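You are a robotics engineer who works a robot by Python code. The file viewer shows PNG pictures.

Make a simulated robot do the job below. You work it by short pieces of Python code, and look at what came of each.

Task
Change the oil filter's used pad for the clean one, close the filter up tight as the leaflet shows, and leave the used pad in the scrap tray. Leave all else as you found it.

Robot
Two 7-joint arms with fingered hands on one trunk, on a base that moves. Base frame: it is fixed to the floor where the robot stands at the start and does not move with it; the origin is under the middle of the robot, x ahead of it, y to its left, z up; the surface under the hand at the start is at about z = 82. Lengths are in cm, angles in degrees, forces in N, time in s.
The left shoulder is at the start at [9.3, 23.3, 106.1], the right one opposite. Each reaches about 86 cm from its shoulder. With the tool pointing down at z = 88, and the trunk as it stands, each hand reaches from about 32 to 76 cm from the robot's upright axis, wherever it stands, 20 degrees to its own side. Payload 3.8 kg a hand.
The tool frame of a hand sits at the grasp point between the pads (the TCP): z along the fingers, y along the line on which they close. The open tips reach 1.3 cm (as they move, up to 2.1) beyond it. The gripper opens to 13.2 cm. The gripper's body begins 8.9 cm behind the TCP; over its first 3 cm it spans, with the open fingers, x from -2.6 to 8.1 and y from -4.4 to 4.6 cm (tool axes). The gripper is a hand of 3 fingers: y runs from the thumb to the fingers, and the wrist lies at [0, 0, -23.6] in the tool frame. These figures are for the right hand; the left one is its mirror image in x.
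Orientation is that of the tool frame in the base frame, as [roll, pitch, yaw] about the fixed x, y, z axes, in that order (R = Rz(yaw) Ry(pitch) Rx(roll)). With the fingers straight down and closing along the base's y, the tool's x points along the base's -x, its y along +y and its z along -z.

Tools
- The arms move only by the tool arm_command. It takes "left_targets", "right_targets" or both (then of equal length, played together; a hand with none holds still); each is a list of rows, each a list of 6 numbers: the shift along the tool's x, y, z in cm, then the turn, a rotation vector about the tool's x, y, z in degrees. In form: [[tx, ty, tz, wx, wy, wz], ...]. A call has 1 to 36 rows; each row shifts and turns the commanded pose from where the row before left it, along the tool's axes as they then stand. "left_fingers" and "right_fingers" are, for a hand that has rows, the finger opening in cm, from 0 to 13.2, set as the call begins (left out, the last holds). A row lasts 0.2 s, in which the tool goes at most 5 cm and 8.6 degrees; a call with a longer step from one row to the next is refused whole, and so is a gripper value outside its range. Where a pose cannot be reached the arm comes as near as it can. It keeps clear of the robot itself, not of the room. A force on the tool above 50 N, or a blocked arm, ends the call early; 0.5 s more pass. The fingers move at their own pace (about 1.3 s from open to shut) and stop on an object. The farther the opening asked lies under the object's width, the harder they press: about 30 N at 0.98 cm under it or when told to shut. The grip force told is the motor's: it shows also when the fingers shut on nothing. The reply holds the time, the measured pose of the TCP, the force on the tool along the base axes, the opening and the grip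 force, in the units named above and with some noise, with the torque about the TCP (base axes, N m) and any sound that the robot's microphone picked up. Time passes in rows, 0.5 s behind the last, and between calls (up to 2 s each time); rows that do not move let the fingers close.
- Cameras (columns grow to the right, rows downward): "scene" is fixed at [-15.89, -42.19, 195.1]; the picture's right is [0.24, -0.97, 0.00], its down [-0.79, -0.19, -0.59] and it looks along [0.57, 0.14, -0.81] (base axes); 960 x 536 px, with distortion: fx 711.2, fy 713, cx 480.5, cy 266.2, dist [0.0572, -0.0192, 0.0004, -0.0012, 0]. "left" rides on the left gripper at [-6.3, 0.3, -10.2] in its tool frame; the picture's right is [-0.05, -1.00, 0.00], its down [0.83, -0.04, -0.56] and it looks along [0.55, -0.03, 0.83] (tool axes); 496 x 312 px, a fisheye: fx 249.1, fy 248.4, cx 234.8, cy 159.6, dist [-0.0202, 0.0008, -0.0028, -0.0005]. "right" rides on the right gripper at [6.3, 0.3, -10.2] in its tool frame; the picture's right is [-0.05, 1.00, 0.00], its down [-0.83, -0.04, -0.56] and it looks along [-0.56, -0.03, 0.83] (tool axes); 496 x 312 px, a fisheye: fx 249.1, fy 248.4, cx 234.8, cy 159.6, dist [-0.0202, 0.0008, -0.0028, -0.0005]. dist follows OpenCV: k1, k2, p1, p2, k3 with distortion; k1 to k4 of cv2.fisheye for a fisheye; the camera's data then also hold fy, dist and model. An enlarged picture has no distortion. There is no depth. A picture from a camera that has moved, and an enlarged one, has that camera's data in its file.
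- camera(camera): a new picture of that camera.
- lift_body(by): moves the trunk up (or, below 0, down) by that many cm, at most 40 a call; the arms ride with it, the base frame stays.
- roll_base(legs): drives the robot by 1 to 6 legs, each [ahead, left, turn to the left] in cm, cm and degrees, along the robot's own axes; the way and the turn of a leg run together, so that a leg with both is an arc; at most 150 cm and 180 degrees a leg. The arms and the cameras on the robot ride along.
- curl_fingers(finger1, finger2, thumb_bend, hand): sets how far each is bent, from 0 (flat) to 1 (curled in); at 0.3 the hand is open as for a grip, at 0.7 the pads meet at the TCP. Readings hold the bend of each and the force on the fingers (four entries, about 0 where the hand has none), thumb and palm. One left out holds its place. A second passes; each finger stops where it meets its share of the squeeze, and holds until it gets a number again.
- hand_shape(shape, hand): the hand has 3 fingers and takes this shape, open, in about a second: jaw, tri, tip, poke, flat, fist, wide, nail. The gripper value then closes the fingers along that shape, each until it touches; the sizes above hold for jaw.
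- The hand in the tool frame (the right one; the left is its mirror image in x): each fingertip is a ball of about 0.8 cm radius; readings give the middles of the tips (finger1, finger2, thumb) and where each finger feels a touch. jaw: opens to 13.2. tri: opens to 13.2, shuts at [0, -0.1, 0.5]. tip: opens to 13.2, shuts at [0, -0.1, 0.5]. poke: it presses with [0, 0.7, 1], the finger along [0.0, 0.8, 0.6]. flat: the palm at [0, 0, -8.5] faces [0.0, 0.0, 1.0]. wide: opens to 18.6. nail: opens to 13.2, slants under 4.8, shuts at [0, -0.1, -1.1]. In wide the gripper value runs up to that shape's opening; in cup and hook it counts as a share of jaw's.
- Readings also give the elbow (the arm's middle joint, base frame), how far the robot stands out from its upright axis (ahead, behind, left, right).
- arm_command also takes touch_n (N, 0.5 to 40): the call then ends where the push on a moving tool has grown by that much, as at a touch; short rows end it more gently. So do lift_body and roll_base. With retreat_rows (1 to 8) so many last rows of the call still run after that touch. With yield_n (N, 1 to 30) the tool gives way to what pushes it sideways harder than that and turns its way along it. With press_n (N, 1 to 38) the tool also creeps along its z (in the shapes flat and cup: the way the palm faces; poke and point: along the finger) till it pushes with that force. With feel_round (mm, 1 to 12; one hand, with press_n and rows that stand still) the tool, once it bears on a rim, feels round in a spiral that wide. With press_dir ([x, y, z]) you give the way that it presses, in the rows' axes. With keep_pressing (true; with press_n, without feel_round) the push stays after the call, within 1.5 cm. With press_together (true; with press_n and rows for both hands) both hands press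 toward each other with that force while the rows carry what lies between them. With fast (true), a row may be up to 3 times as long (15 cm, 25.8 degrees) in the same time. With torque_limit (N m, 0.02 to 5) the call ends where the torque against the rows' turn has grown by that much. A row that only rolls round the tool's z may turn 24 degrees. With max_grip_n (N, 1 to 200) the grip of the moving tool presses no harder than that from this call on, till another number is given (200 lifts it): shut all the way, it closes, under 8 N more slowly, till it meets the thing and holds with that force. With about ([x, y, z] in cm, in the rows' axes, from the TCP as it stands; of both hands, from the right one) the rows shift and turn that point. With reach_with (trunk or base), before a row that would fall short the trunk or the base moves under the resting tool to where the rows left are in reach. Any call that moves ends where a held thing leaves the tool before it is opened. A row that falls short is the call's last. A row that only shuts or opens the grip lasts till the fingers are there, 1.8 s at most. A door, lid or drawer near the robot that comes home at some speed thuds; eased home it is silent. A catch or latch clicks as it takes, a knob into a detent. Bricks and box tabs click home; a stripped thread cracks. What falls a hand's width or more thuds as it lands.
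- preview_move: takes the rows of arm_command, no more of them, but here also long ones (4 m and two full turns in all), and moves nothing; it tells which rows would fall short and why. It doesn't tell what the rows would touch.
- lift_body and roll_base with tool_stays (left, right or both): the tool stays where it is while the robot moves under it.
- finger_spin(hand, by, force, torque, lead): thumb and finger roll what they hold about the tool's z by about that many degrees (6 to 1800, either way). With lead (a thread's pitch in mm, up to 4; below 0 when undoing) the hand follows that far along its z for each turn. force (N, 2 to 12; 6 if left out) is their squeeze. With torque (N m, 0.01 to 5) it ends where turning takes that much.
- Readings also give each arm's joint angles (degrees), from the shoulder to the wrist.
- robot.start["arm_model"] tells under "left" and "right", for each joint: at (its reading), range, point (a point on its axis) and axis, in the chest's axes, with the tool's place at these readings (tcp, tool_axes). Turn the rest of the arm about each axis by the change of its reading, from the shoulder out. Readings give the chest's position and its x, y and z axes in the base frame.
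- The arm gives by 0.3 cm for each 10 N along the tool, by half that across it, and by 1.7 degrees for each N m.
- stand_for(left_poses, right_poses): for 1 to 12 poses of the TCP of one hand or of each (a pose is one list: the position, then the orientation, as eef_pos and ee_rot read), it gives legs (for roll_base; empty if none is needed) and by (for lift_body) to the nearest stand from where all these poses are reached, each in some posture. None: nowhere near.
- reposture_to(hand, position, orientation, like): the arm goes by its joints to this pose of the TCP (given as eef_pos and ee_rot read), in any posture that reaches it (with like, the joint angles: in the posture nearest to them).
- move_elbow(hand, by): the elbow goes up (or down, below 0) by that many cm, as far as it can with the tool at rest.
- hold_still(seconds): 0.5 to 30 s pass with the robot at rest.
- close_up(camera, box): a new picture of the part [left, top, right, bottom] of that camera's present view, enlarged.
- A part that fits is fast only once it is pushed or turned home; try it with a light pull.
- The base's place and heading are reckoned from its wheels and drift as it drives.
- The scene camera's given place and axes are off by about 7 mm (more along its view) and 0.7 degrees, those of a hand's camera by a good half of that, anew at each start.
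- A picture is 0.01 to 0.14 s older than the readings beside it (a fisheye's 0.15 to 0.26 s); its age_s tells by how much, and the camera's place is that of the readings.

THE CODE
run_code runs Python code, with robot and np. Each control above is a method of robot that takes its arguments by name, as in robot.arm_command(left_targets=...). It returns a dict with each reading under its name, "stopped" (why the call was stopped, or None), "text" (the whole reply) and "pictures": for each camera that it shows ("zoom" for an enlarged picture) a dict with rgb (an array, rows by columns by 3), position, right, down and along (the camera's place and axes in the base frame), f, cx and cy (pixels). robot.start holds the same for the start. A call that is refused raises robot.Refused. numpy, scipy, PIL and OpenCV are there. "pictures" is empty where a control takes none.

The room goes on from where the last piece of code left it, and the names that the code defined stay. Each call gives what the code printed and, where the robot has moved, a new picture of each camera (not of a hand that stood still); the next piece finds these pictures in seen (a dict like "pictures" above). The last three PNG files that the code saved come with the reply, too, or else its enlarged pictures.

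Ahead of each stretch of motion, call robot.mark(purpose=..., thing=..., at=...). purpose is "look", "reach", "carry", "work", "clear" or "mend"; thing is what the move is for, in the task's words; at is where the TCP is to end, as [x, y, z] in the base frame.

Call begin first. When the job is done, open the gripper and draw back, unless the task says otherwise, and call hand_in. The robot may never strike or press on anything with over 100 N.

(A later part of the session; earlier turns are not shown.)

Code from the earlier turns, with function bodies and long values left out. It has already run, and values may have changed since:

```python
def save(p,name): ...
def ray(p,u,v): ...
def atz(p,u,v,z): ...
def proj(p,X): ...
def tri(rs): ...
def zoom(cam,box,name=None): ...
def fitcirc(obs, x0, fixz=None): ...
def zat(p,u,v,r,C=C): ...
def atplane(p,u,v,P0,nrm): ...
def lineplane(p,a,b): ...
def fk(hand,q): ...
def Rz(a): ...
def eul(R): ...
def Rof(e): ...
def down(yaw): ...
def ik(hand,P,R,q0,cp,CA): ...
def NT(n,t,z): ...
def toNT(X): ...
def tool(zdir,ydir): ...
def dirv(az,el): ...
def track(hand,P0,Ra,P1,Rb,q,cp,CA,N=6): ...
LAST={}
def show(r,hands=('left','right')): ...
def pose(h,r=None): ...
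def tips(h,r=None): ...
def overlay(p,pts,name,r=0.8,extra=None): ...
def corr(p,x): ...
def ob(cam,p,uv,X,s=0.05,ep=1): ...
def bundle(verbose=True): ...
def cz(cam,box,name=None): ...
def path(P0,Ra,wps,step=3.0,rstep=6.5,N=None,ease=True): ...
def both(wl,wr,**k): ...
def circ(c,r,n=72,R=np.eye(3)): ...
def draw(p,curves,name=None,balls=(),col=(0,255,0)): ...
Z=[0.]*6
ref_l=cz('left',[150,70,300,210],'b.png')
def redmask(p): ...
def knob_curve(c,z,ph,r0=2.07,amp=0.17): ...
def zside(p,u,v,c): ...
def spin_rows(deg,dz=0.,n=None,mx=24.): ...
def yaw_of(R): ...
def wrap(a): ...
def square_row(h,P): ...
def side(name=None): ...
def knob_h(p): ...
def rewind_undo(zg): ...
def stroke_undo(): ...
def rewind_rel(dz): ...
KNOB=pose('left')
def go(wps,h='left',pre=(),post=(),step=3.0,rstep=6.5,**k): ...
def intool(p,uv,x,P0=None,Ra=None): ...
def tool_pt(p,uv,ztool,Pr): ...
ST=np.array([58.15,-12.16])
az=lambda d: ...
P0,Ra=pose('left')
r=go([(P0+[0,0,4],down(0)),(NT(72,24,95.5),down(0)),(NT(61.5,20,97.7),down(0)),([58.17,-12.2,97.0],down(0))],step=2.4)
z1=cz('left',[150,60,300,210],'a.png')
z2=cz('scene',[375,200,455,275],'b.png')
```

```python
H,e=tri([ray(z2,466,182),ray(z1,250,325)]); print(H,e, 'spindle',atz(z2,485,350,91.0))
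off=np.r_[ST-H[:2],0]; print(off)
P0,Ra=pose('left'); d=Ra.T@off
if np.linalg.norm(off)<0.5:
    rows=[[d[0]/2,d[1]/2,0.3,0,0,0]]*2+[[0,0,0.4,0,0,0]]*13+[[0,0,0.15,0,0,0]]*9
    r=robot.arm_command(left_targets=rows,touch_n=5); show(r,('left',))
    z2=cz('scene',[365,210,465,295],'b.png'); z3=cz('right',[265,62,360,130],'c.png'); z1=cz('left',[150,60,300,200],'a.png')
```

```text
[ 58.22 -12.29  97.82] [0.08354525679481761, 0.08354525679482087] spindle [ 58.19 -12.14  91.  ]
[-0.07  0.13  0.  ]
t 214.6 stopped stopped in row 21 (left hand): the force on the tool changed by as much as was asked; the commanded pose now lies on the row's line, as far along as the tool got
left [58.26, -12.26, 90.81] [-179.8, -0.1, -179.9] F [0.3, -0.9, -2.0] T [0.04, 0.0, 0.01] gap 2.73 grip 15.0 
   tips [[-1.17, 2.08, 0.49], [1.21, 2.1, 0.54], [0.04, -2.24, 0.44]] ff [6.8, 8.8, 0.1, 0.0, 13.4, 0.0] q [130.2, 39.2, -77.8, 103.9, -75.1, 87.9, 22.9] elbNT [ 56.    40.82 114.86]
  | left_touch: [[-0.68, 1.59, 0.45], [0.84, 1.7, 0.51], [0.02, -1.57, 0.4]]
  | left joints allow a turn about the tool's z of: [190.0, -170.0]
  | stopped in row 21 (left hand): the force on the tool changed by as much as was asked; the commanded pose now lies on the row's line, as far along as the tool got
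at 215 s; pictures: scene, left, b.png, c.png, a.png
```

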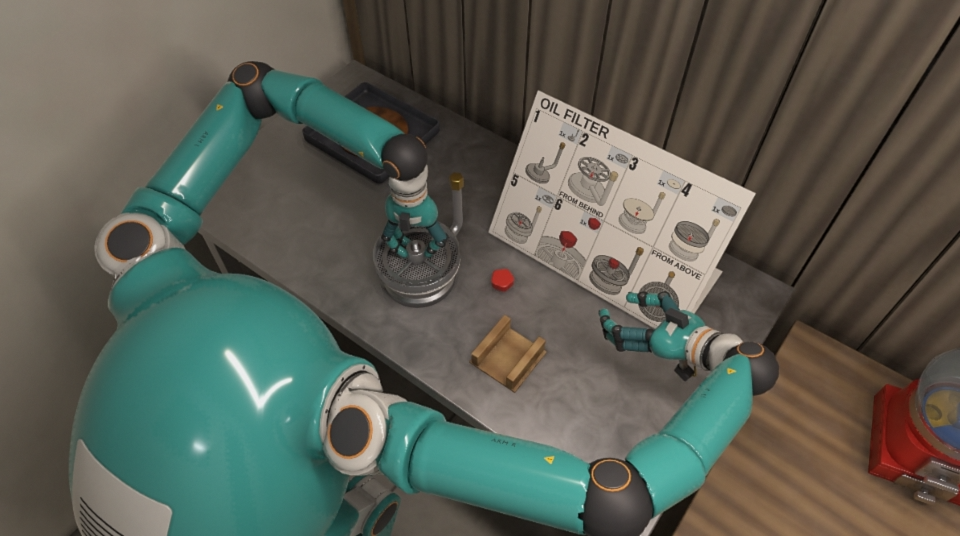

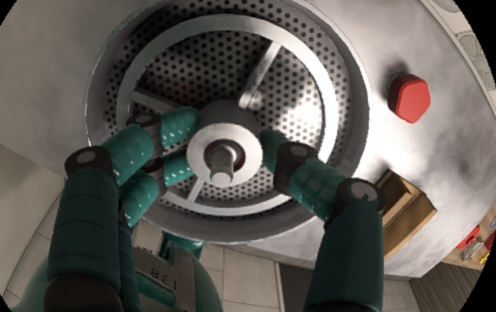

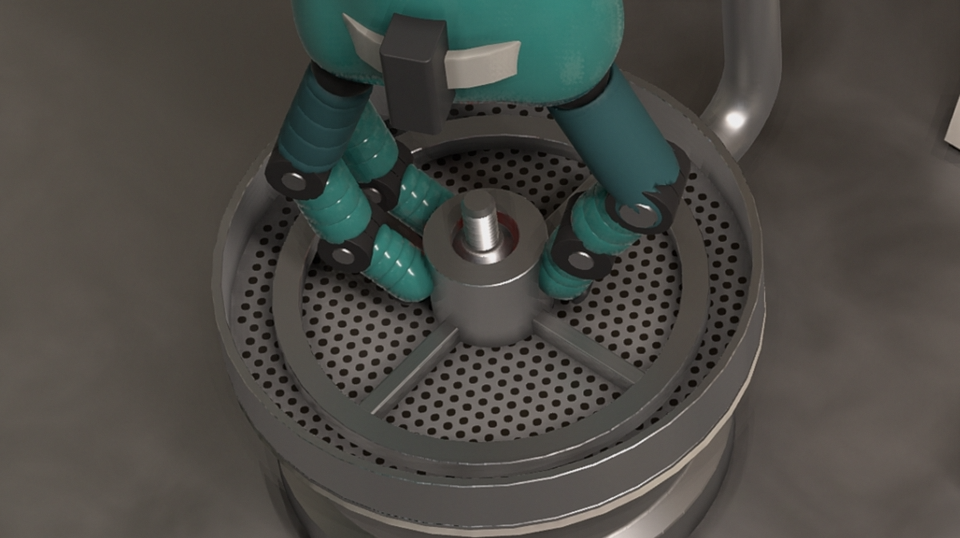

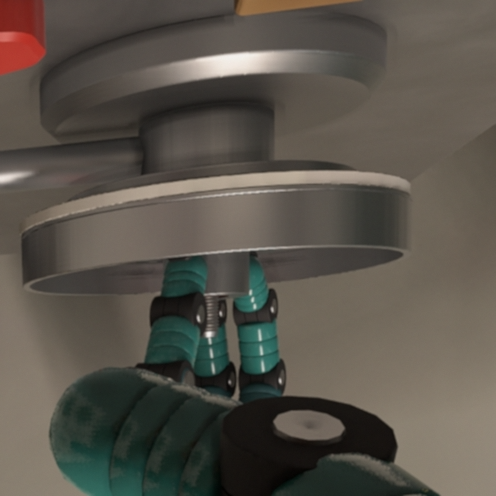

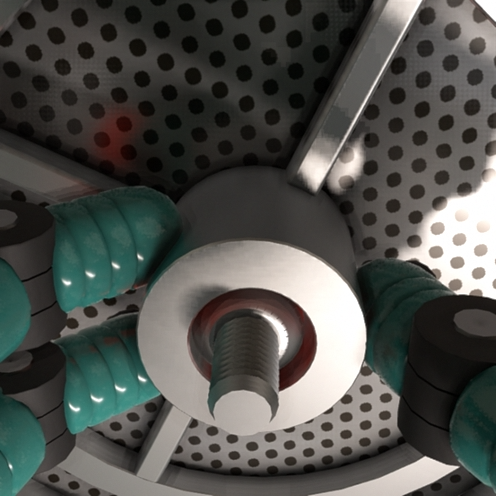

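```python
P0,Ra=pose('left'); KN=KNOB[0]
robot.mark(purpose='reach',thing='red knob',at=list(KN))
r=go([(P0+[0,0,5.2],down(0)),(NT(62,4,96.5),down(-15)),(KN+[0,0.4,9],down(-27)),(KN+[0,0,3.2],down(-30))],pre=[Z,Z],step=2.6,left_fingers=5.6)
z1=cz('left',[150,50,310,200],'a.png'); z2=cz('scene',[465,235,545,305],'b.png'); zs2=side('c.png'); zf=cz('scene',[395,228,440,268])
```

```text
t 218.8 stopped None
left [59.94, -28.01, 87.26] [179.7, 0.0, 150.3] F [0.4, -0.1, 1.2] T [0.03, -0.01, 0.05] gap 5.53 grip 0.0 
   tips [[-1.19, 3.61, 0.52], [1.11, 3.5, 0.47], [-0.01, -3.66, 0.44]] ff [0.1, 0.1, 0.0, 0.0, 0.1, 0.0] q [130.3, 9.0, -78.9, 57.0, -80.6, 90.1, -24.1] elbNT [ 54.69  24.37 110.35]
  | left joints allow a turn about the tool's z of: [140.0, -200.0]
at 219 s; pictures: scene, left, a.png, b.png, c.png
```

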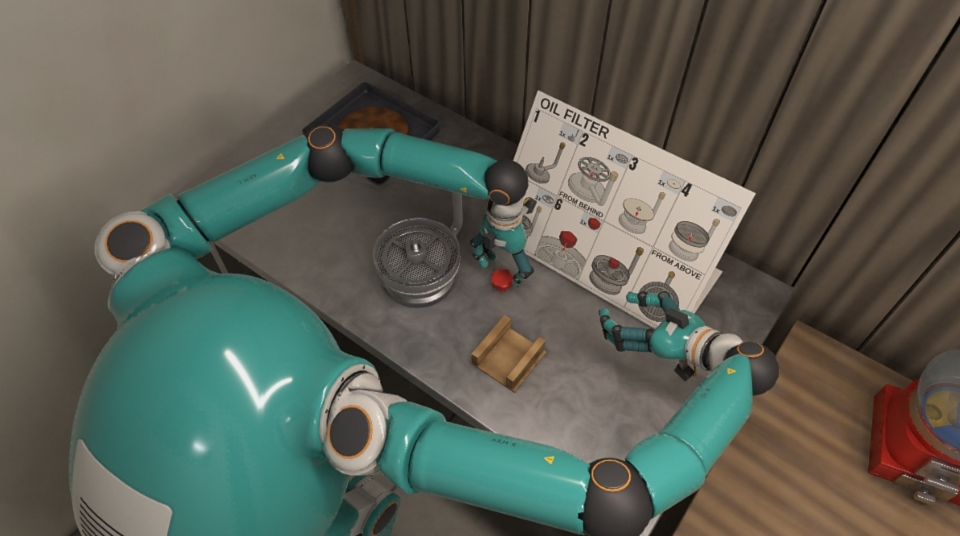

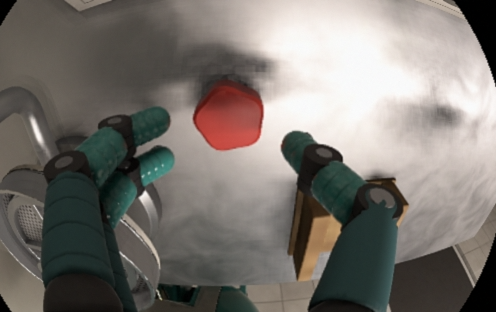

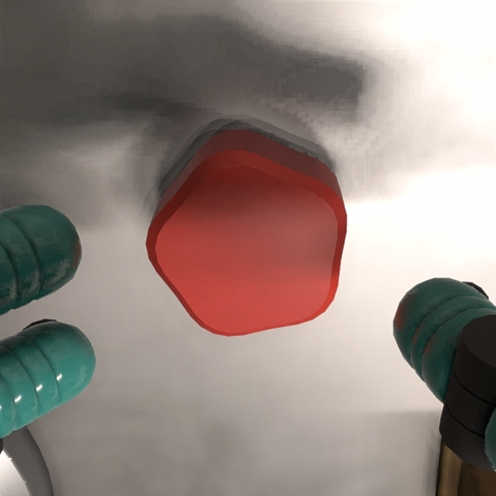

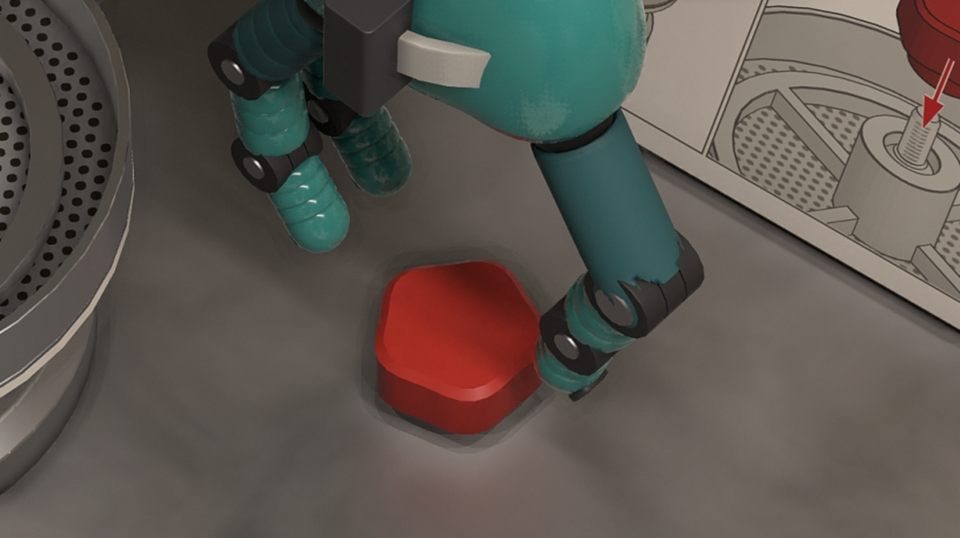

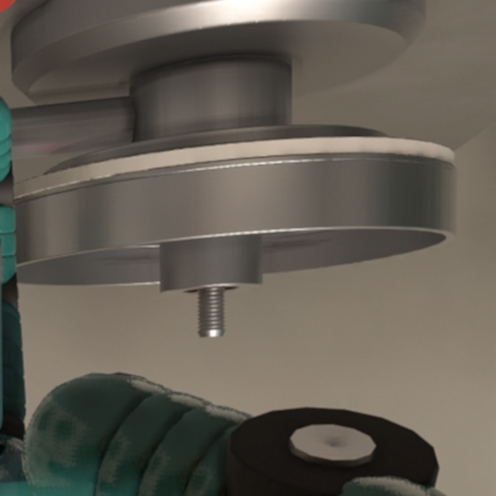

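```python
X=np.array([atz(z1,*uv,84.35) for uv in [(231,150),(343,203),(325,312),(226,335),(146,244)]]); c=X.mean(0); d=X-c
print(c,np.linalg.norm(d,axis=1),np.degrees(np.arctan2(d[:,1],d[:,0])))
X2=np.array([atz(z2,*uv,84.35) for uv in [(494,262),(549,340),(472,402),(376,351),(393,276)]]); print(X2.mean(0))
print('stud',atz(zf,445,190,93.1)); save(zf,'c.png')
ph=np.degrees(np.angle(np.exp(5j*np.arctan2(d[:,1],d[:,0])).mean()))/5
yw=-30+((ph-60+36)%72-36); print(ph,yw)
cc=0.5*(c+X2.mean(0))
r=go([([cc[0],cc[1],84.1],down(yw))],step=1.5)
r=robot.arm_command(left_targets=[Z]*6,left_fingers=0,max_grip_n=14); show(r,('left',))
zk3=cz('left',[150,70,300,210],'a.png')
```

```text
[ 59.89 -28.33  84.35] [2.17 2.07 2.08 2.1  2.23] [ -15.75  -85.61 -159.57  134.98   57.93]
[ 60.11 -28.09  84.35]
stud [ 58.13 -12.17  93.1 ]
-13.624560254069541 -31.624560254069536
t 220.1 stopped None
left [60.02, -28.19, 84.09] [179.9, 0.1, 148.2] F [-0.1, 0.2, 1.0] T [-0.01, -0.01, 0.01] gap 5.53 grip 0.1 
   tips [[-1.19, 3.61, 0.52], [1.11, 3.5, 0.47], [-0.01, -3.66, 0.44]] ff [0.1, 0.0, 0.1, 0.0, 0.0, 0.0] q [127.5, 8.3, -80.4, 57.3, -82.5, 87.3, -26.0] elbNT [ 55.18  24.35 108.95]
  | left joints allow a turn about the tool's z of: [140.0, -200.0]
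t 222.1 stopped None
left [60.02, -28.2, 84.12] [179.9, 0.1, 148.2] F [0.3, 0.0, 1.1] T [0.0, 0.0, 0.04] gap 3.58 grip 14.7 
   tips [[-1.2, 2.64, 0.48], [1.22, 2.57, 0.48], [0.05, -2.48, 0.36]] ff [7.0, 6.2, 0.1, 0.1, 13.0, 0.1] q [127.5, 8.3, -80.4, 57.4, -82.5, 87.3, -25.9] elbNT [ 55.18  24.35 108.95]
  | left_mean force: [-0.12, 0.05, -0.11]
  | left_touch: [[-1.0, 1.96, 0.52], [0.83, 2.15, 0.53], [-0.05, -1.84, 0.41]]
  | right_mean force: [0.01, 0.07, 0.09]
  | left joints allow a turn about the tool's z of: [140.0, -200.0]
at 222 s; pictures: scene, left, c.png, a.png
```

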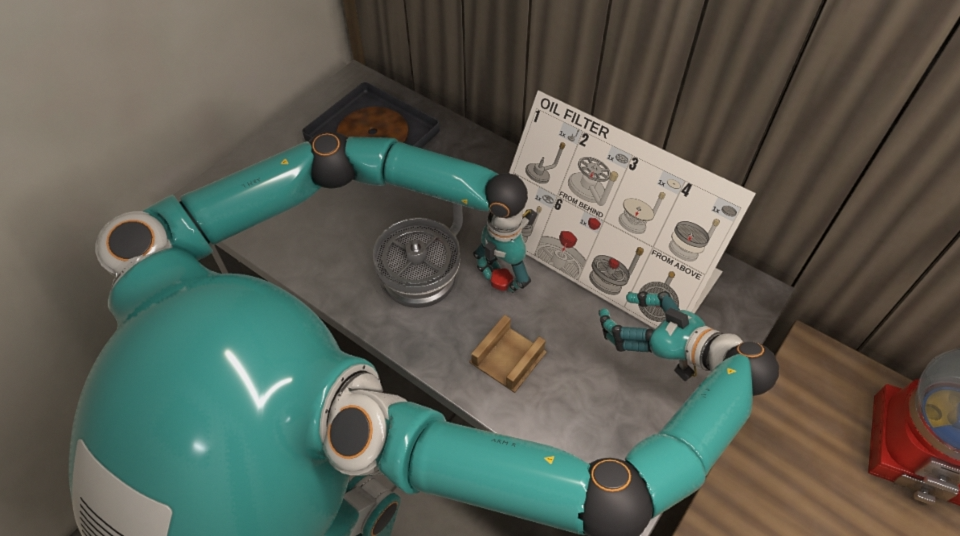

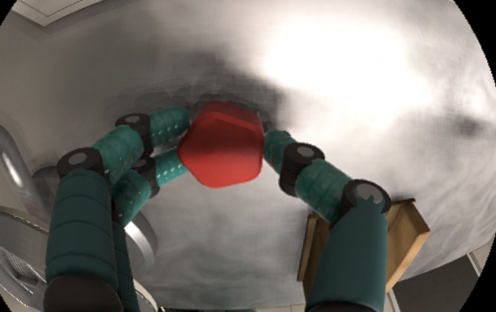

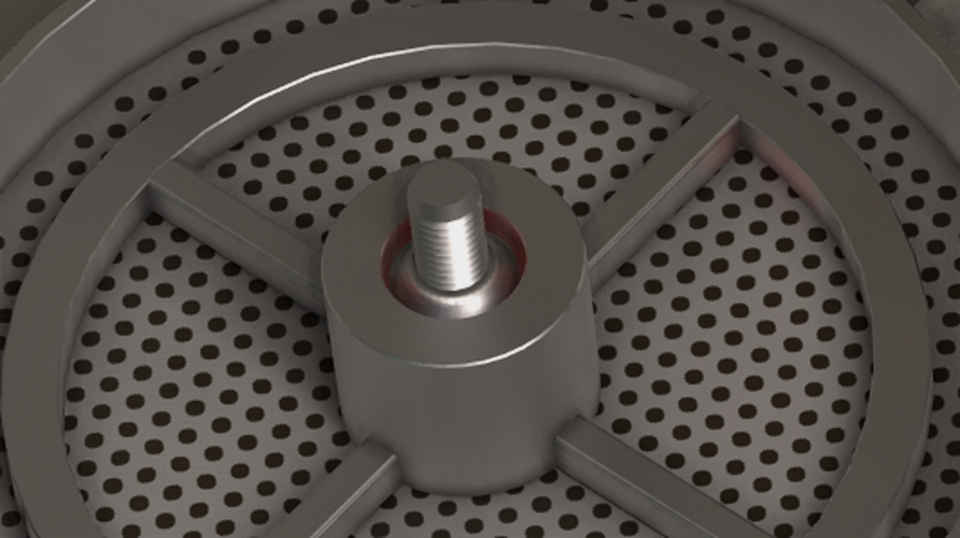

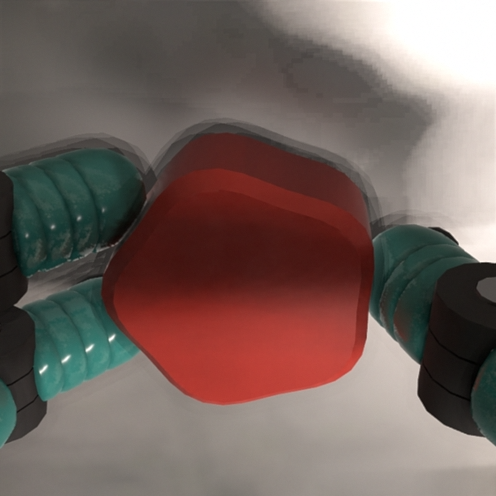

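```python
P0,Ra=pose('left')
X=np.array([tool_pt(zk3,uv,-0.2,(P0,Ra)) for uv in [(215,169),(366,227),(353,372),(210,403),(103,288)]]); kc=X.mean(0); print(kc,np.linalg.norm(X-kc,axis=1))
X=np.array([tool_pt(ref_l,uv,-0.3,(np.array([58.16,-12.1,93.28]),Rof([179.9,-0.4,177.3]))) for uv in [(232,174),(383,234),(364,378),(215,409),(110,294)]]); print('at first grip',X.mean(0))
robot.mark(purpose='carry',thing='red knob',at=[*ST,94.4])
r=go([(P0+[0,0,6],down(-15)),(NT(64,1,97),down(45)),([58.2,-12.4,97.3],down(108)),([58.15,-12.16,96.0],down(117.5))],rstep=7.5)
z1=cz('left',[150,60,300,210],'a.png'); z2=cz('scene',[385,215,445,270],'b.png'); z3=cz('right',[290,90,335,130],'c.png')
```

```text
[ 0.06  0.17 -0.2 ] [2.19 2.13 2.23 2.24 2.27]
at first grip [ 0.24 -0.18 -0.3 ]
t 226.8 stopped None
left [58.22, -12.16, 95.94] [179.8, 0.2, -62.5] F [0.5, 0.7, -1.3] T [0.01, 0.01, -0.02] gap 3.58 grip 14.7 
   tips [[-1.2, 2.64, 0.48], [1.22, 2.57, 0.48], [0.05, -2.48, 0.36]] ff [7.0, 6.0, 0.1, 0.0, 12.8, 0.1] q [143.9, 41.5, -86.4, 100.7, -62.9, 84.0, 134.8] elbNT [ 53.44  40.54 121.51]
  | left_touch: [[-1.07, 1.99, 0.49], [0.77, 2.07, 0.49], [-0.05, -1.92, 0.36]]
  | left joints allow a turn about the tool's z of: [310.0, -50.0]
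at 227 s; pictures: scene, left, a.png, b.png, c.png
```

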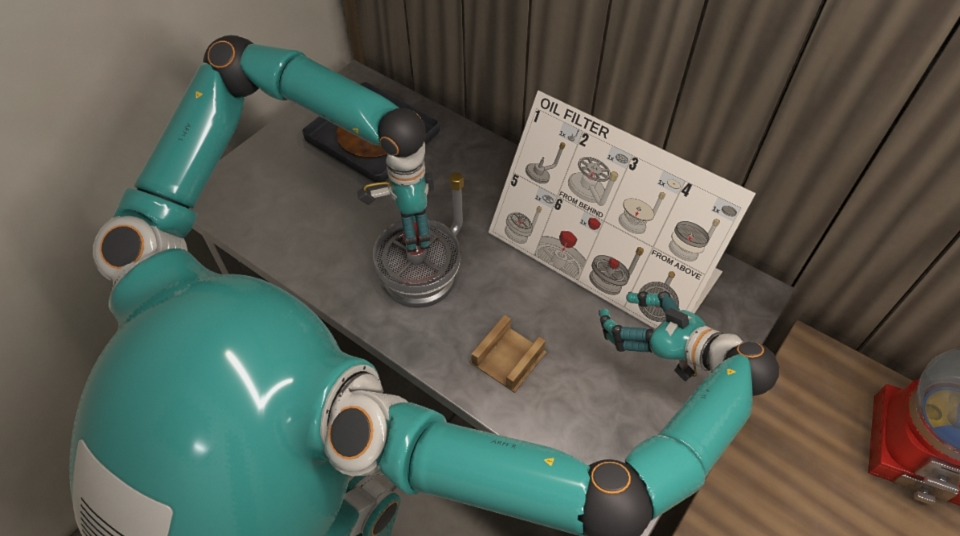

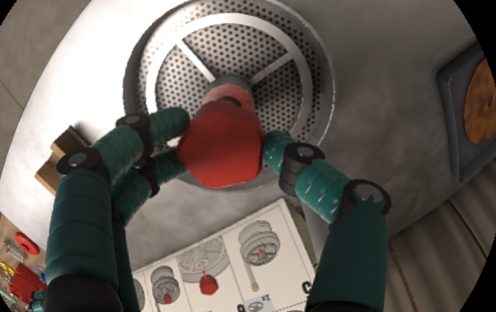

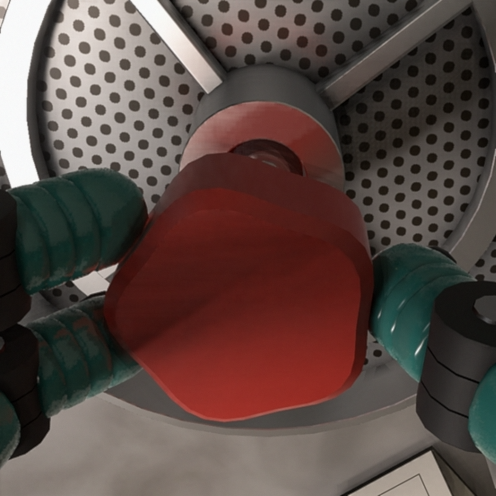

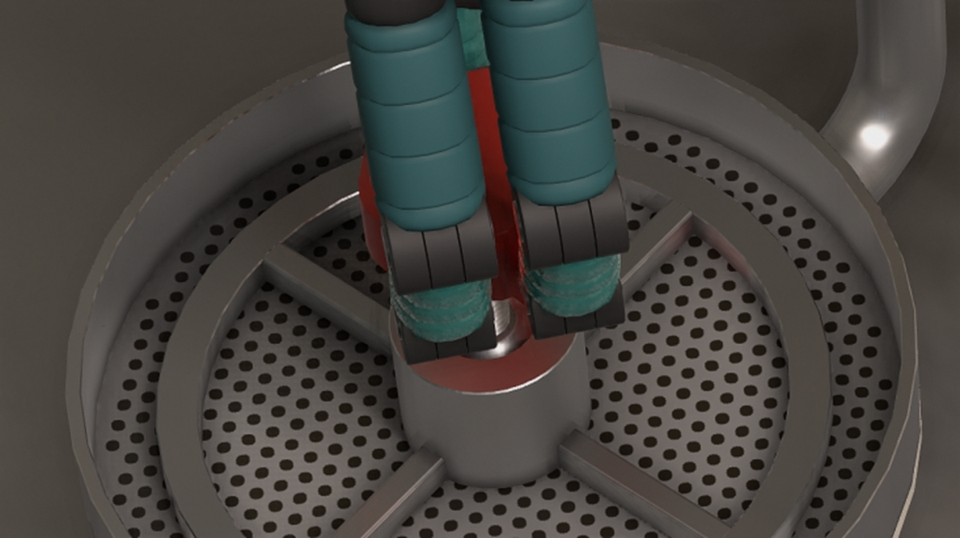

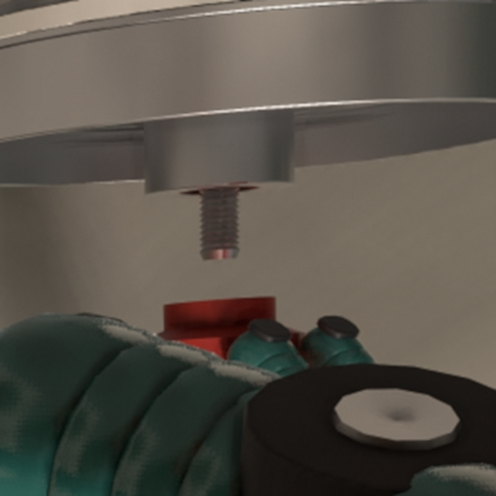

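```python
print('axis px',proj(z2,[[58.13,-12.17,95.9],[58.13,-12.17,93.1],[58.13,-12.17,91.35]]))
P0,Ra=pose('left')
kcw=P0+Ra@kc; print('knob by hand',kcw)
cv=[knob_curve([58.13,-12.17],96.1,207.5,2.06,0.17),knob_curve([58.13,-12.17],94.6,207.5,2.06,0.17),circ([58.16,-12.2,91.35],1.8)]
draw(z2,cv,'b.png'); draw(z1,cv,'a.png');
```

```text
axis px [[466.86 170.89]
 [479.02 265.09]
 [486.4  322.3 ]]
knob by hand [ 58.1  -12.29  96.14]
at 227 s; pictures: b.png, a.png
```

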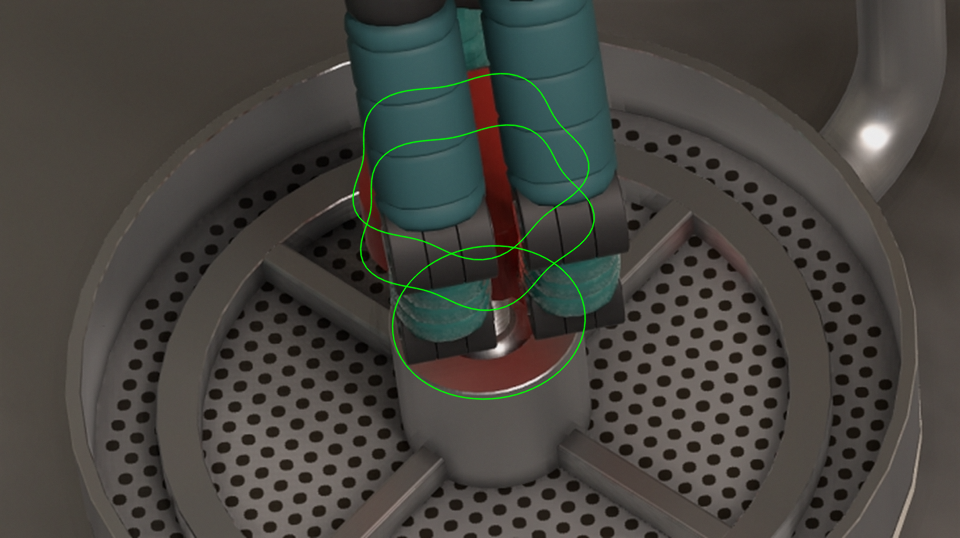

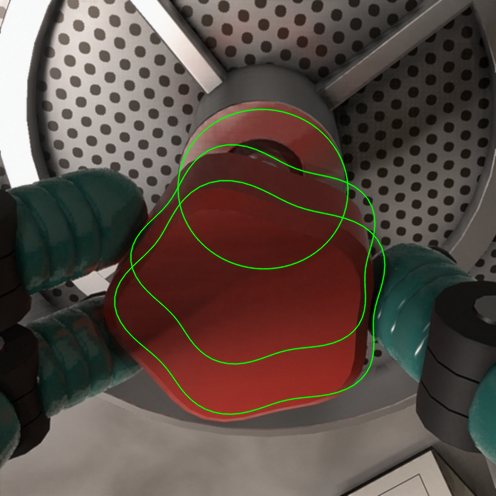

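```python
P0,Ra=pose('left'); d=Ra.T@np.array([0.04,0.13,0])
rows=[[float(d[0]),float(d[1]),0.2,0,0,0]]+[[0,0,0.15,0,0,0]]*13
r=robot.arm_command(left_targets=rows,touch_n=3); show(r,('left',))
z3=cz('right',[290,90,335,130],'c.png'); z1=cz('left',[150,60,300,210],'a.png')
```

```text
t 230.3 stopped stopped in row 14 (left hand): the force on the tool changed by as much as was asked; the commanded pose now lies on the row's line, as far along as the tool got
left [58.16, -12.0, 93.99] [179.8, 0.1, -62.8] F [-0.4, 0.2, 0.2] T [-0.06, 0.04, -0.03] gap 3.56 grip 13.5 
   tips [[-1.12, 2.55, 0.44], [1.19, 2.56, 0.45], [-0.06, -2.58, 0.34]] ff [7.5, 5.8, 0.0, 0.0, 12.9, 0.0] q [142.3, 41.4, -87.3, 102.4, -64.7, 82.1, 135.6] elbNT [ 53.73  40.67 120.44]
  | left_touch: [[-0.97, 2.05, 0.5], [0.83, 1.99, 0.51], [-0.12, -2.08, 0.46]]
  | left joints allow a turn about the tool's z of: [310.0, -50.0]
  | stopped in row 14 (left hand): the force on the tool changed by as much as was asked; the commanded pose now lies on the row's line, as far along as the tool got
at 230 s; pictures: scene, left, c.png, a.png
```

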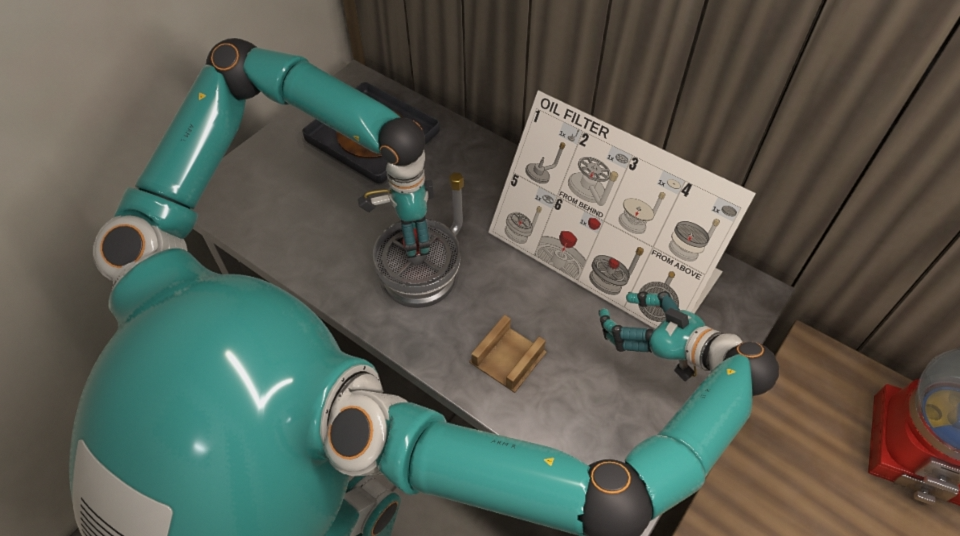

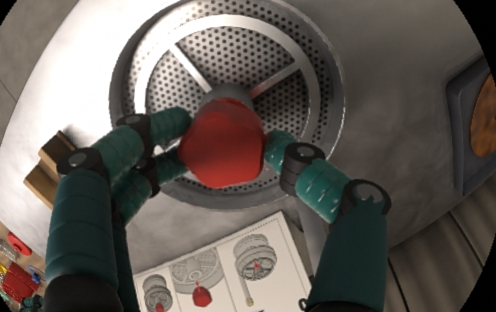

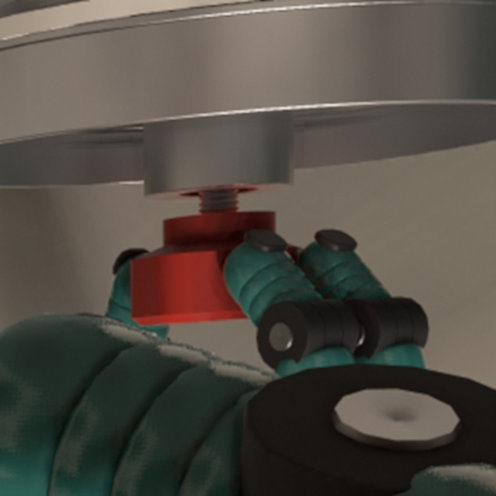

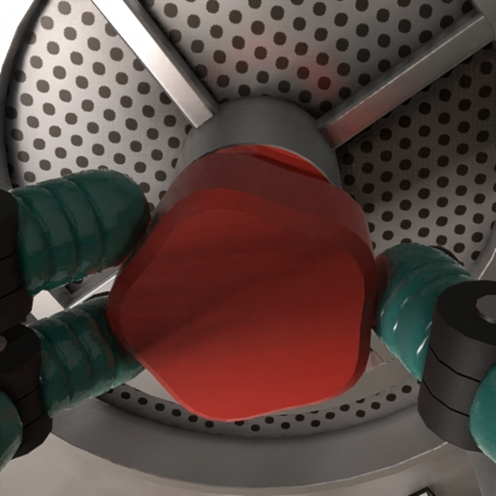

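```python
robot.mark(purpose='work',thing='red knob',at=[*ST,93.8])
r=robot.arm_command(left_targets=spin_rows(288,0,mx=19)+[Z,Z],press_n=3,torque_limit=0.15); show(r,('left',))
z3=cz('right',[290,90,335,130],'c.png'); z2=cz('scene',[385,215,445,270],'b.png')
```

```text
t 234.3 stopped None
left [58.08, -12.04, 93.92] [180.0, 0.4, 9.2] F [-2.1, -0.6, 2.0] T [0.03, 0.01, 0.03] gap 3.55 grip 14.1 
   tips [[-1.25, 2.52, 0.42], [1.22, 2.35, 0.54], [-0.06, -2.58, 0.34]] ff [6.6, 6.8, 0.0, 0.1, 12.1, 0.1] q [120.2, 34.7, -58.9, 102.1, -81.3, 105.2, -145.3] elbNT [ 56.94  39.89 109.26]
  | left_mean force: [-2.45, -0.49, 2.62]
  | left_touch: [[-1.0, 1.86, 0.41], [0.81, 1.96, 0.48], [-0.03, -2.05, 0.35]]
  | right_mean force: [0.29, 0.39, 0.55]
  | left joints allow a turn about the tool's z of: [20.0, -340.0]
at 234 s; pictures: scene, left, c.png, b.png
```

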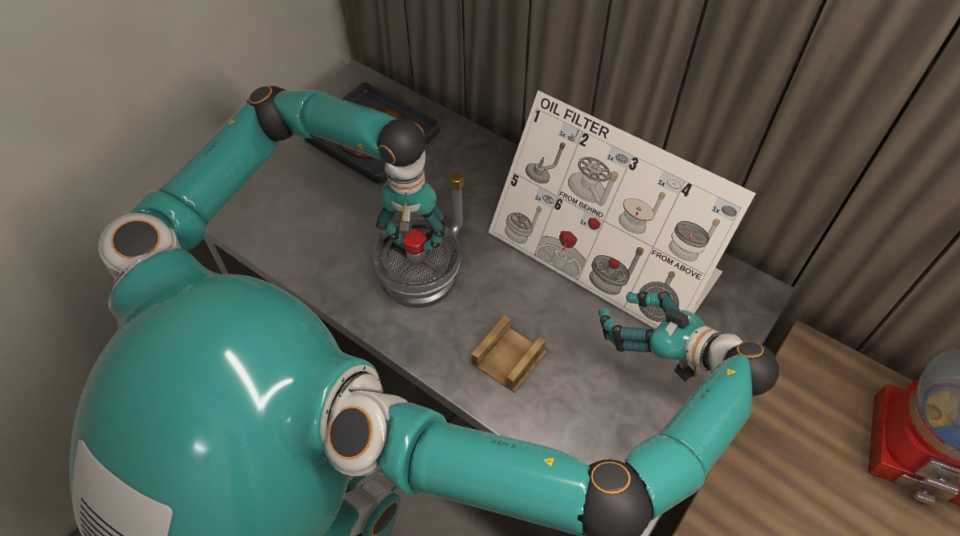

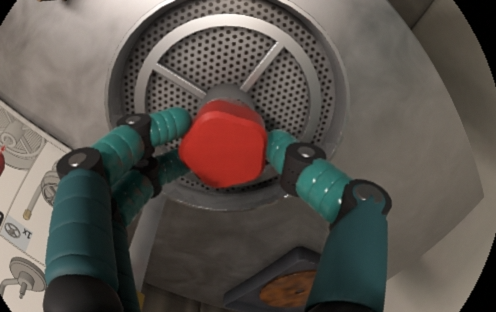

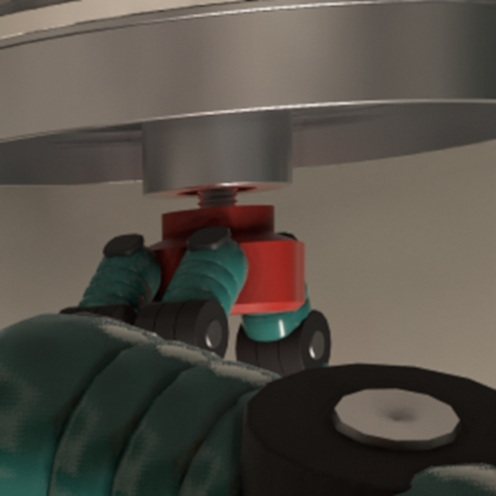

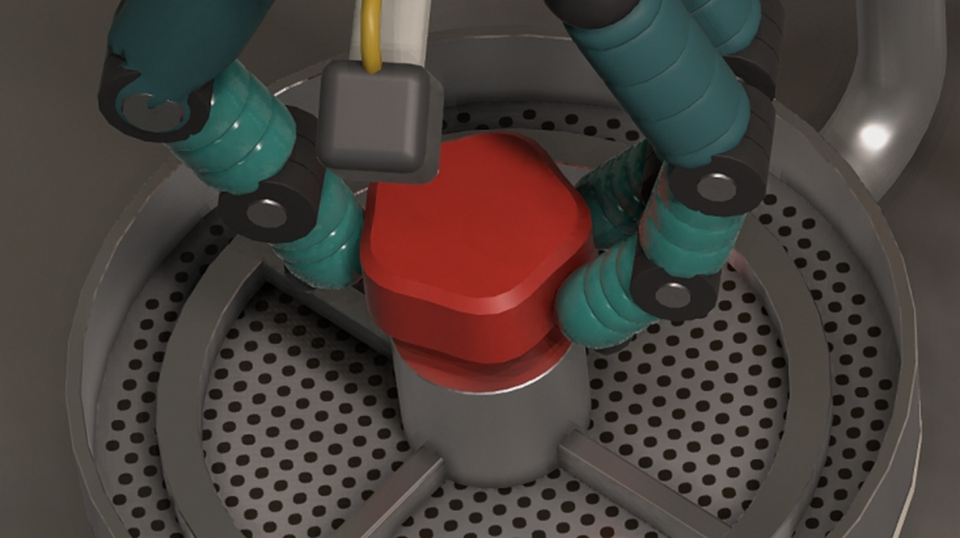

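```python
def rewind_do(deg=288,dz=0.):
    robot.mark(purpose='reach',thing='red knob',at=[*ST,LAST['left_eef_pos'][2]-dz])
    r=robot.arm_command(left_targets=[Z,[0,0,dz,0,0,0]]+spin_rows(-deg),left_fingers=5.4); show(r,('left',)); return r
def stroke_do(deg=288,lim=0.14):
    robot.mark(purpose='work',thing='red knob',at=[*ST,LAST['left_eef_pos'][2]-0.16])
    r=robot.arm_command(left_targets=[Z]*4,left_fingers=0,max_grip_n=14); show(r,('left',))
    r=robot.arm_command(left_targets=spin_rows(deg,0.2*deg/360,mx=22)+[Z,Z],torque_limit=lim); show(r,('left',)); return r
for k in range(2):
    rewind_do(288,-0.05 if k==0 else 0); r=stroke_do()
    z3=cz('right',[290,90,335,130],'bc'[k]+'.png')
    if r['stopped']: break
```

```text
t 238.6 stopped None
left [58.26, -11.97, 93.77] [179.9, -0.1, -62.3] F [0.5, 0.0, 0.1] T [-0.04, 0.0, -0.02] gap 5.36 grip 0.0 
   tips [[-1.22, 3.37, 0.44], [1.26, 3.53, 0.51], [0.06, -3.63, 0.43]] ff [0.0, 0.1, 0.1, 0.0, 0.0, 0.0] q [147.0, 41.4, -93.6, 102.5, -61.2, 77.3, 133.9] elbNT [ 52.46  40.04 122.56]
  | left joints allow a turn about the tool's z of: [310.0, -50.0]
t 240.2 stopped None
left [58.26, -11.95, 93.72] [179.8, 0.0, -62.4] F [-0.4, 0.4, -0.6] T [-0.02, 0.01, 0.01] gap 3.5 grip 14.1 
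   tips [[-1.19, 2.46, 0.57], [1.17, 2.58, 0.58], [-0.01, -2.6, 0.39]] ff [5.4, 7.1, 0.1, 0.0, 12.0, 0.1] q [146.8, 41.4, -93.5, 102.6, -61.3, 77.3, 133.7] elbNT [ 52.73  40.3  122.63]
  | left_mean force: [-0.38, -0.07, 0.06]
  | left_touch: [[-0.84, 1.94, 0.55], [1.05, 1.98, 0.48], [0.15, -2.02, 0.41]]
  | right_mean force: [0.29, 0.19, -0.03]
  | left joints allow a turn about the tool's z of: [310.0, -50.0]
t 243.7 stopped None
left [58.1, -11.98, 93.71] [180.0, 0.5, 9.3] F [-2.6, 0.6, 0.4] T [-0.01, 0.02, 0.01] gap 3.44 grip 14.0 
   tips [[-1.22, 2.39, 0.5], [1.12, 2.41, 0.44], [-0.02, -2.69, 0.42]] ff [6.0, 7.6, 0.0, 0.0, 13.7, 0.0] q [123.1, 36.5, -63.8, 102.4, -79.0, 100.6, -146.0] elbNT [ 56.36  40.12 111.28]
  | left_mean force: [-1.96, -0.33, 0.33]
  | left_touch: [[-0.94, 1.86, 0.54], [0.95, 1.88, 0.46], [0.16, -2.07, 0.4]]
  | right_mean force: [-0.36, -0.03, 0.19]
  | left joints allow a turn about the tool's z of: [20.0, -340.0]
t 248.0 stopped None
left [58.32, -12.05, 93.73] [179.9, 0.1, -62.3] F [0.3, -0.3, 0.4] T [-0.01, -0.01, 0.03] gap 5.32 grip 0.1 
   tips [[-1.17, 3.39, 0.52], [1.18, 3.53, 0.66], [0.07, -3.6, 0.4]] ff [0.0, 0.1, 0.0, 0.1, 0.0, 0.0] q [146.7, 41.4, -92.8, 102.5, -61.6, 78.2, 134.3] elbNT [ 52.93  39.92 121.97]
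  | left joints allow a turn about the tool's z of: [310.0, -50.0]
t 249.9 stopped None
left [58.29, -12.1, 93.7] [179.8, 0.1, -62.4] F [-0.4, -1.2, -0.3] T [-0.02, 0.06, 0.02] gap 3.53 grip 14.3 
   tips [[-1.2, 2.65, 0.52], [1.17, 2.61, 0.43], [0.05, -2.47, 0.4]] ff [7.2, 6.7, 0.0, 0.0, 12.2, 0.0] q [146.6, 41.4, -92.7, 102.5, -61.6, 78.1, 134.1] elbNT [ 52.93  39.92 121.97]
  | left_mean force: [-0.7, -0.7, 0.02]
  | left_touch: [[-0.99, 2.09, 0.53], [0.8, 2.0, 0.5], [-0.03, -1.85, 0.47]]
  | right_mean force: [-0.03, 0.06, -0.1]
  | left joints allow a turn about the tool's z of: [310.0, -50.0]
t 253.4 stopped None
left [58.15, -12.12, 93.6] [179.9, 0.6, 9.2] F [-3.8, -1.2, 0.3] T [-0.02, 0.02, 0.03] gap 3.47 grip 13.9 
   tips [[-1.18, 2.46, 0.5], [1.26, 2.41, 0.52], [-0.03, -2.6, 0.38]] ff [7.3, 6.1, 0.0, 0.1, 12.8, 0.0] q [123.3, 36.8, -64.2, 102.4, -78.8, 100.1, -146.2] elbNT [ 56.52  40.66 111.45]
  | left_mean force: [-2.8, -0.44, -0.16]
  | left_touch: [[-0.97, 1.98, 0.51], [0.84, 2.07, 0.49], [0.08, -1.98, 0.47]]
  | right_mean force: [-0.19, 0.11, -0.29]
  | left joints allow a turn about the tool's z of: [20.0, -340.0]
at 253 s; pictures: scene, left, b.png, c.png
```

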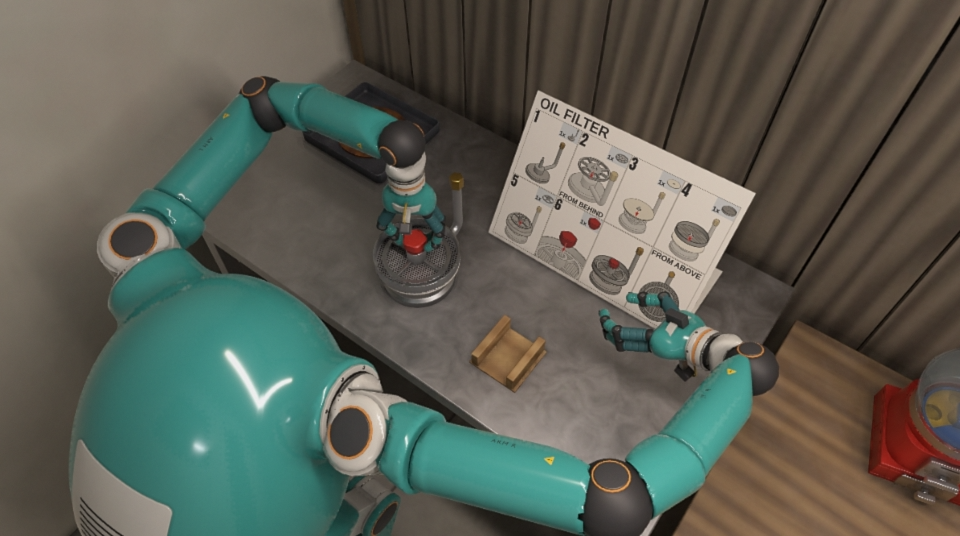

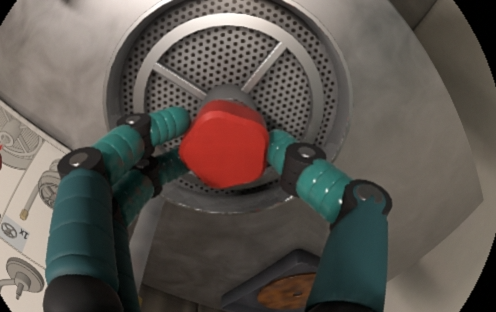

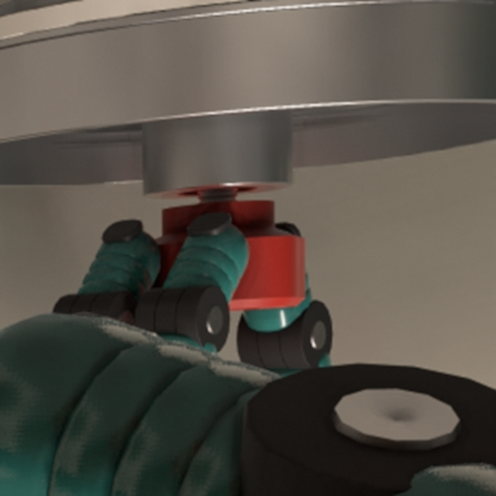

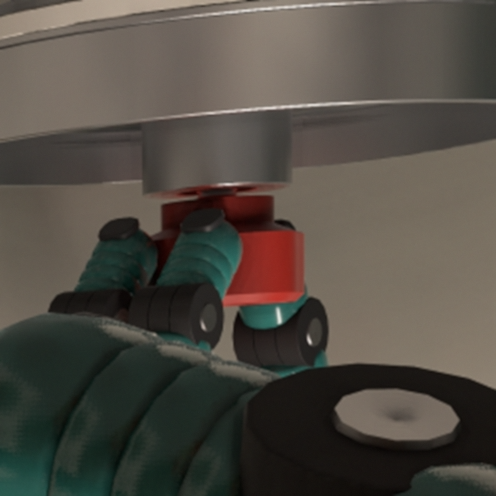

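```python
for k in range(2):
    rewind_do(288,0); r=stroke_do(288,0.12)
    z3=cz('right',[290,90,335,130],'bc'[k]+'.png')
    if r['stopped']: break
```

```text
t 257.8 stopped None
left [58.14, -12.07, 93.51] [180.0, 0.0, -62.4] F [-0.1, -0.2, 0.0] T [0.03, 0.03, -0.02] gap 5.34 grip 0.0 
   tips [[-1.22, 3.48, 0.6], [1.22, 3.46, 0.42], [0.01, -3.6, 0.39]] ff [0.0, 0.0, 0.0, 0.0, 0.0, 0.0] q [145.8, 41.4, -92.2, 102.7, -62.4, 78.3, 134.4] elbNT [ 53.02  40.2  121.97]
  | left joints allow a turn about the tool's z of: [310.0, -50.0]
t 259.8 stopped None
left [58.16, -12.07, 93.46] [179.9, 0.0, -62.5] F [0.1, -0.2, 0.3] T [0.02, 0.02, -0.01] gap 3.55 grip 14.0 
   tips [[-1.24, 2.51, 0.5], [1.24, 2.48, 0.51], [-0.01, -2.61, 0.36]] ff [6.3, 6.2, 0.1, 0.1, 12.5, 0.1] q [145.8, 41.4, -92.2, 102.7, -62.4, 78.3, 134.3] elbNT [ 53.14  40.17 122.  ]
  | left_mean force: [-0.04, -0.08, 0.13]
  | left_touch: [[-0.95, 1.95, 0.46], [0.88, 1.91, 0.49], [-0.02, -1.96, 0.42]]
  | right_mean force: [0.1, 0.23, -0.2]
  | left joints allow a turn about the tool's z of: [310.0, -50.0]
t 263.3 stopped None
left [58.18, -12.12, 93.35] [-179.9, 0.3, 9.1] F [-1.0, -0.2, -0.6] T [-0.02, 0.03, 0.04] gap 3.63 grip 14.0 
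   tips [[-1.17, 2.5, 0.5], [1.15, 2.42, 0.55], [0.01, -2.64, 0.46]] ff [7.3, 5.7, 0.0, 0.0, 11.8, 0.0] q [123.9, 36.8, -64.3, 102.5, -78.6, 100.3, -146.1] elbNT [ 56.57  40.36 111.12]
  | left_mean force: [-2.44, -0.89, -0.17]
  | left_touch: [[-0.95, 1.85, 0.5], [0.91, 1.88, 0.51], [-0.11, -2.15, 0.4]]
  | right_mean force: [0.1, -0.02, 0.26]
  | left joints allow a turn about the tool's z of: [20.0, -340.0]
t 267.6 stopped None
left [58.21, -12.06, 93.29] [179.9, -0.2, -62.3] F [-0.1, 0.0, 0.3] T [0.0, 0.03, 0.01] gap 5.37 grip 0.1 
   tips [[-1.19, 3.5, 0.5], [1.19, 3.48, 0.59], [-0.01, -3.62, 0.4]] ff [0.0, 0.1, 0.0, 0.1, 0.0, 0.1] q [144.1, 41.3, -91.1, 103.1, -63.8, 78.5, 135.4] elbNT [ 53.13  40.2  121.66]
  | left joints allow a turn about the tool's z of: [310.0, -50.0]
t 269.6 stopped None
left [58.22, -12.05, 93.26] [179.8, -0.2, -62.6] F [-1.3, 0.2, 0.4] T [0.0, 0.01, -0.03] gap 3.51 grip 14.5 
   tips [[-1.25, 2.52, 0.51], [1.23, 2.56, 0.57], [-0.02, -2.5, 0.33]] ff [5.5, 6.9, 0.1, 0.0, 11.5, 0.0] q [144.0, 41.3, -91.0, 103.1, -63.9, 78.6, 135.1] elbNT [ 53.13  40.2  121.66]
  | left_mean force: [-0.87, 0.03, 0.02]
  | left_touch: [[-0.83, 2.18, 0.49], [1.04, 2.07, 0.51], [0.13, -1.93, 0.46]]
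  | right_mean force: [0.03, 0.11, -0.11]
  | left joints allow a turn about the tool's z of: [310.0, -50.0]
t 273.1 stopped None
left [58.11, -12.11, 93.21] [-180.0, 0.6, 9.4] F [-4.0, -0.9, -0.3] T [0.01, 0.06, 0.07] gap 3.54 grip 14.0 
   tips [[-1.15, 2.36, 0.52], [1.19, 2.52, 0.5], [-0.05, -2.51, 0.4]] ff [6.6, 7.4, 0.1, 0.0, 13.2, 0.0] q [122.5, 36.4, -63.8, 102.6, -79.5, 100.4, -145.9] elbNT [ 56.68  40.32 110.78]
  | left_mean force: [-4.46, -0.73, -0.12]
  | left_touch: [[-0.73, 1.98, 0.49], [1.09, 1.89, 0.46], [0.13, -1.95, 0.34]]
  | right_mean force: [-0.11, 0.22, -0.13]
  | left joints allow a turn about the tool's z of: [20.0, -340.0]
at 273 s; pictures: scene, left, b.png, c.png
```

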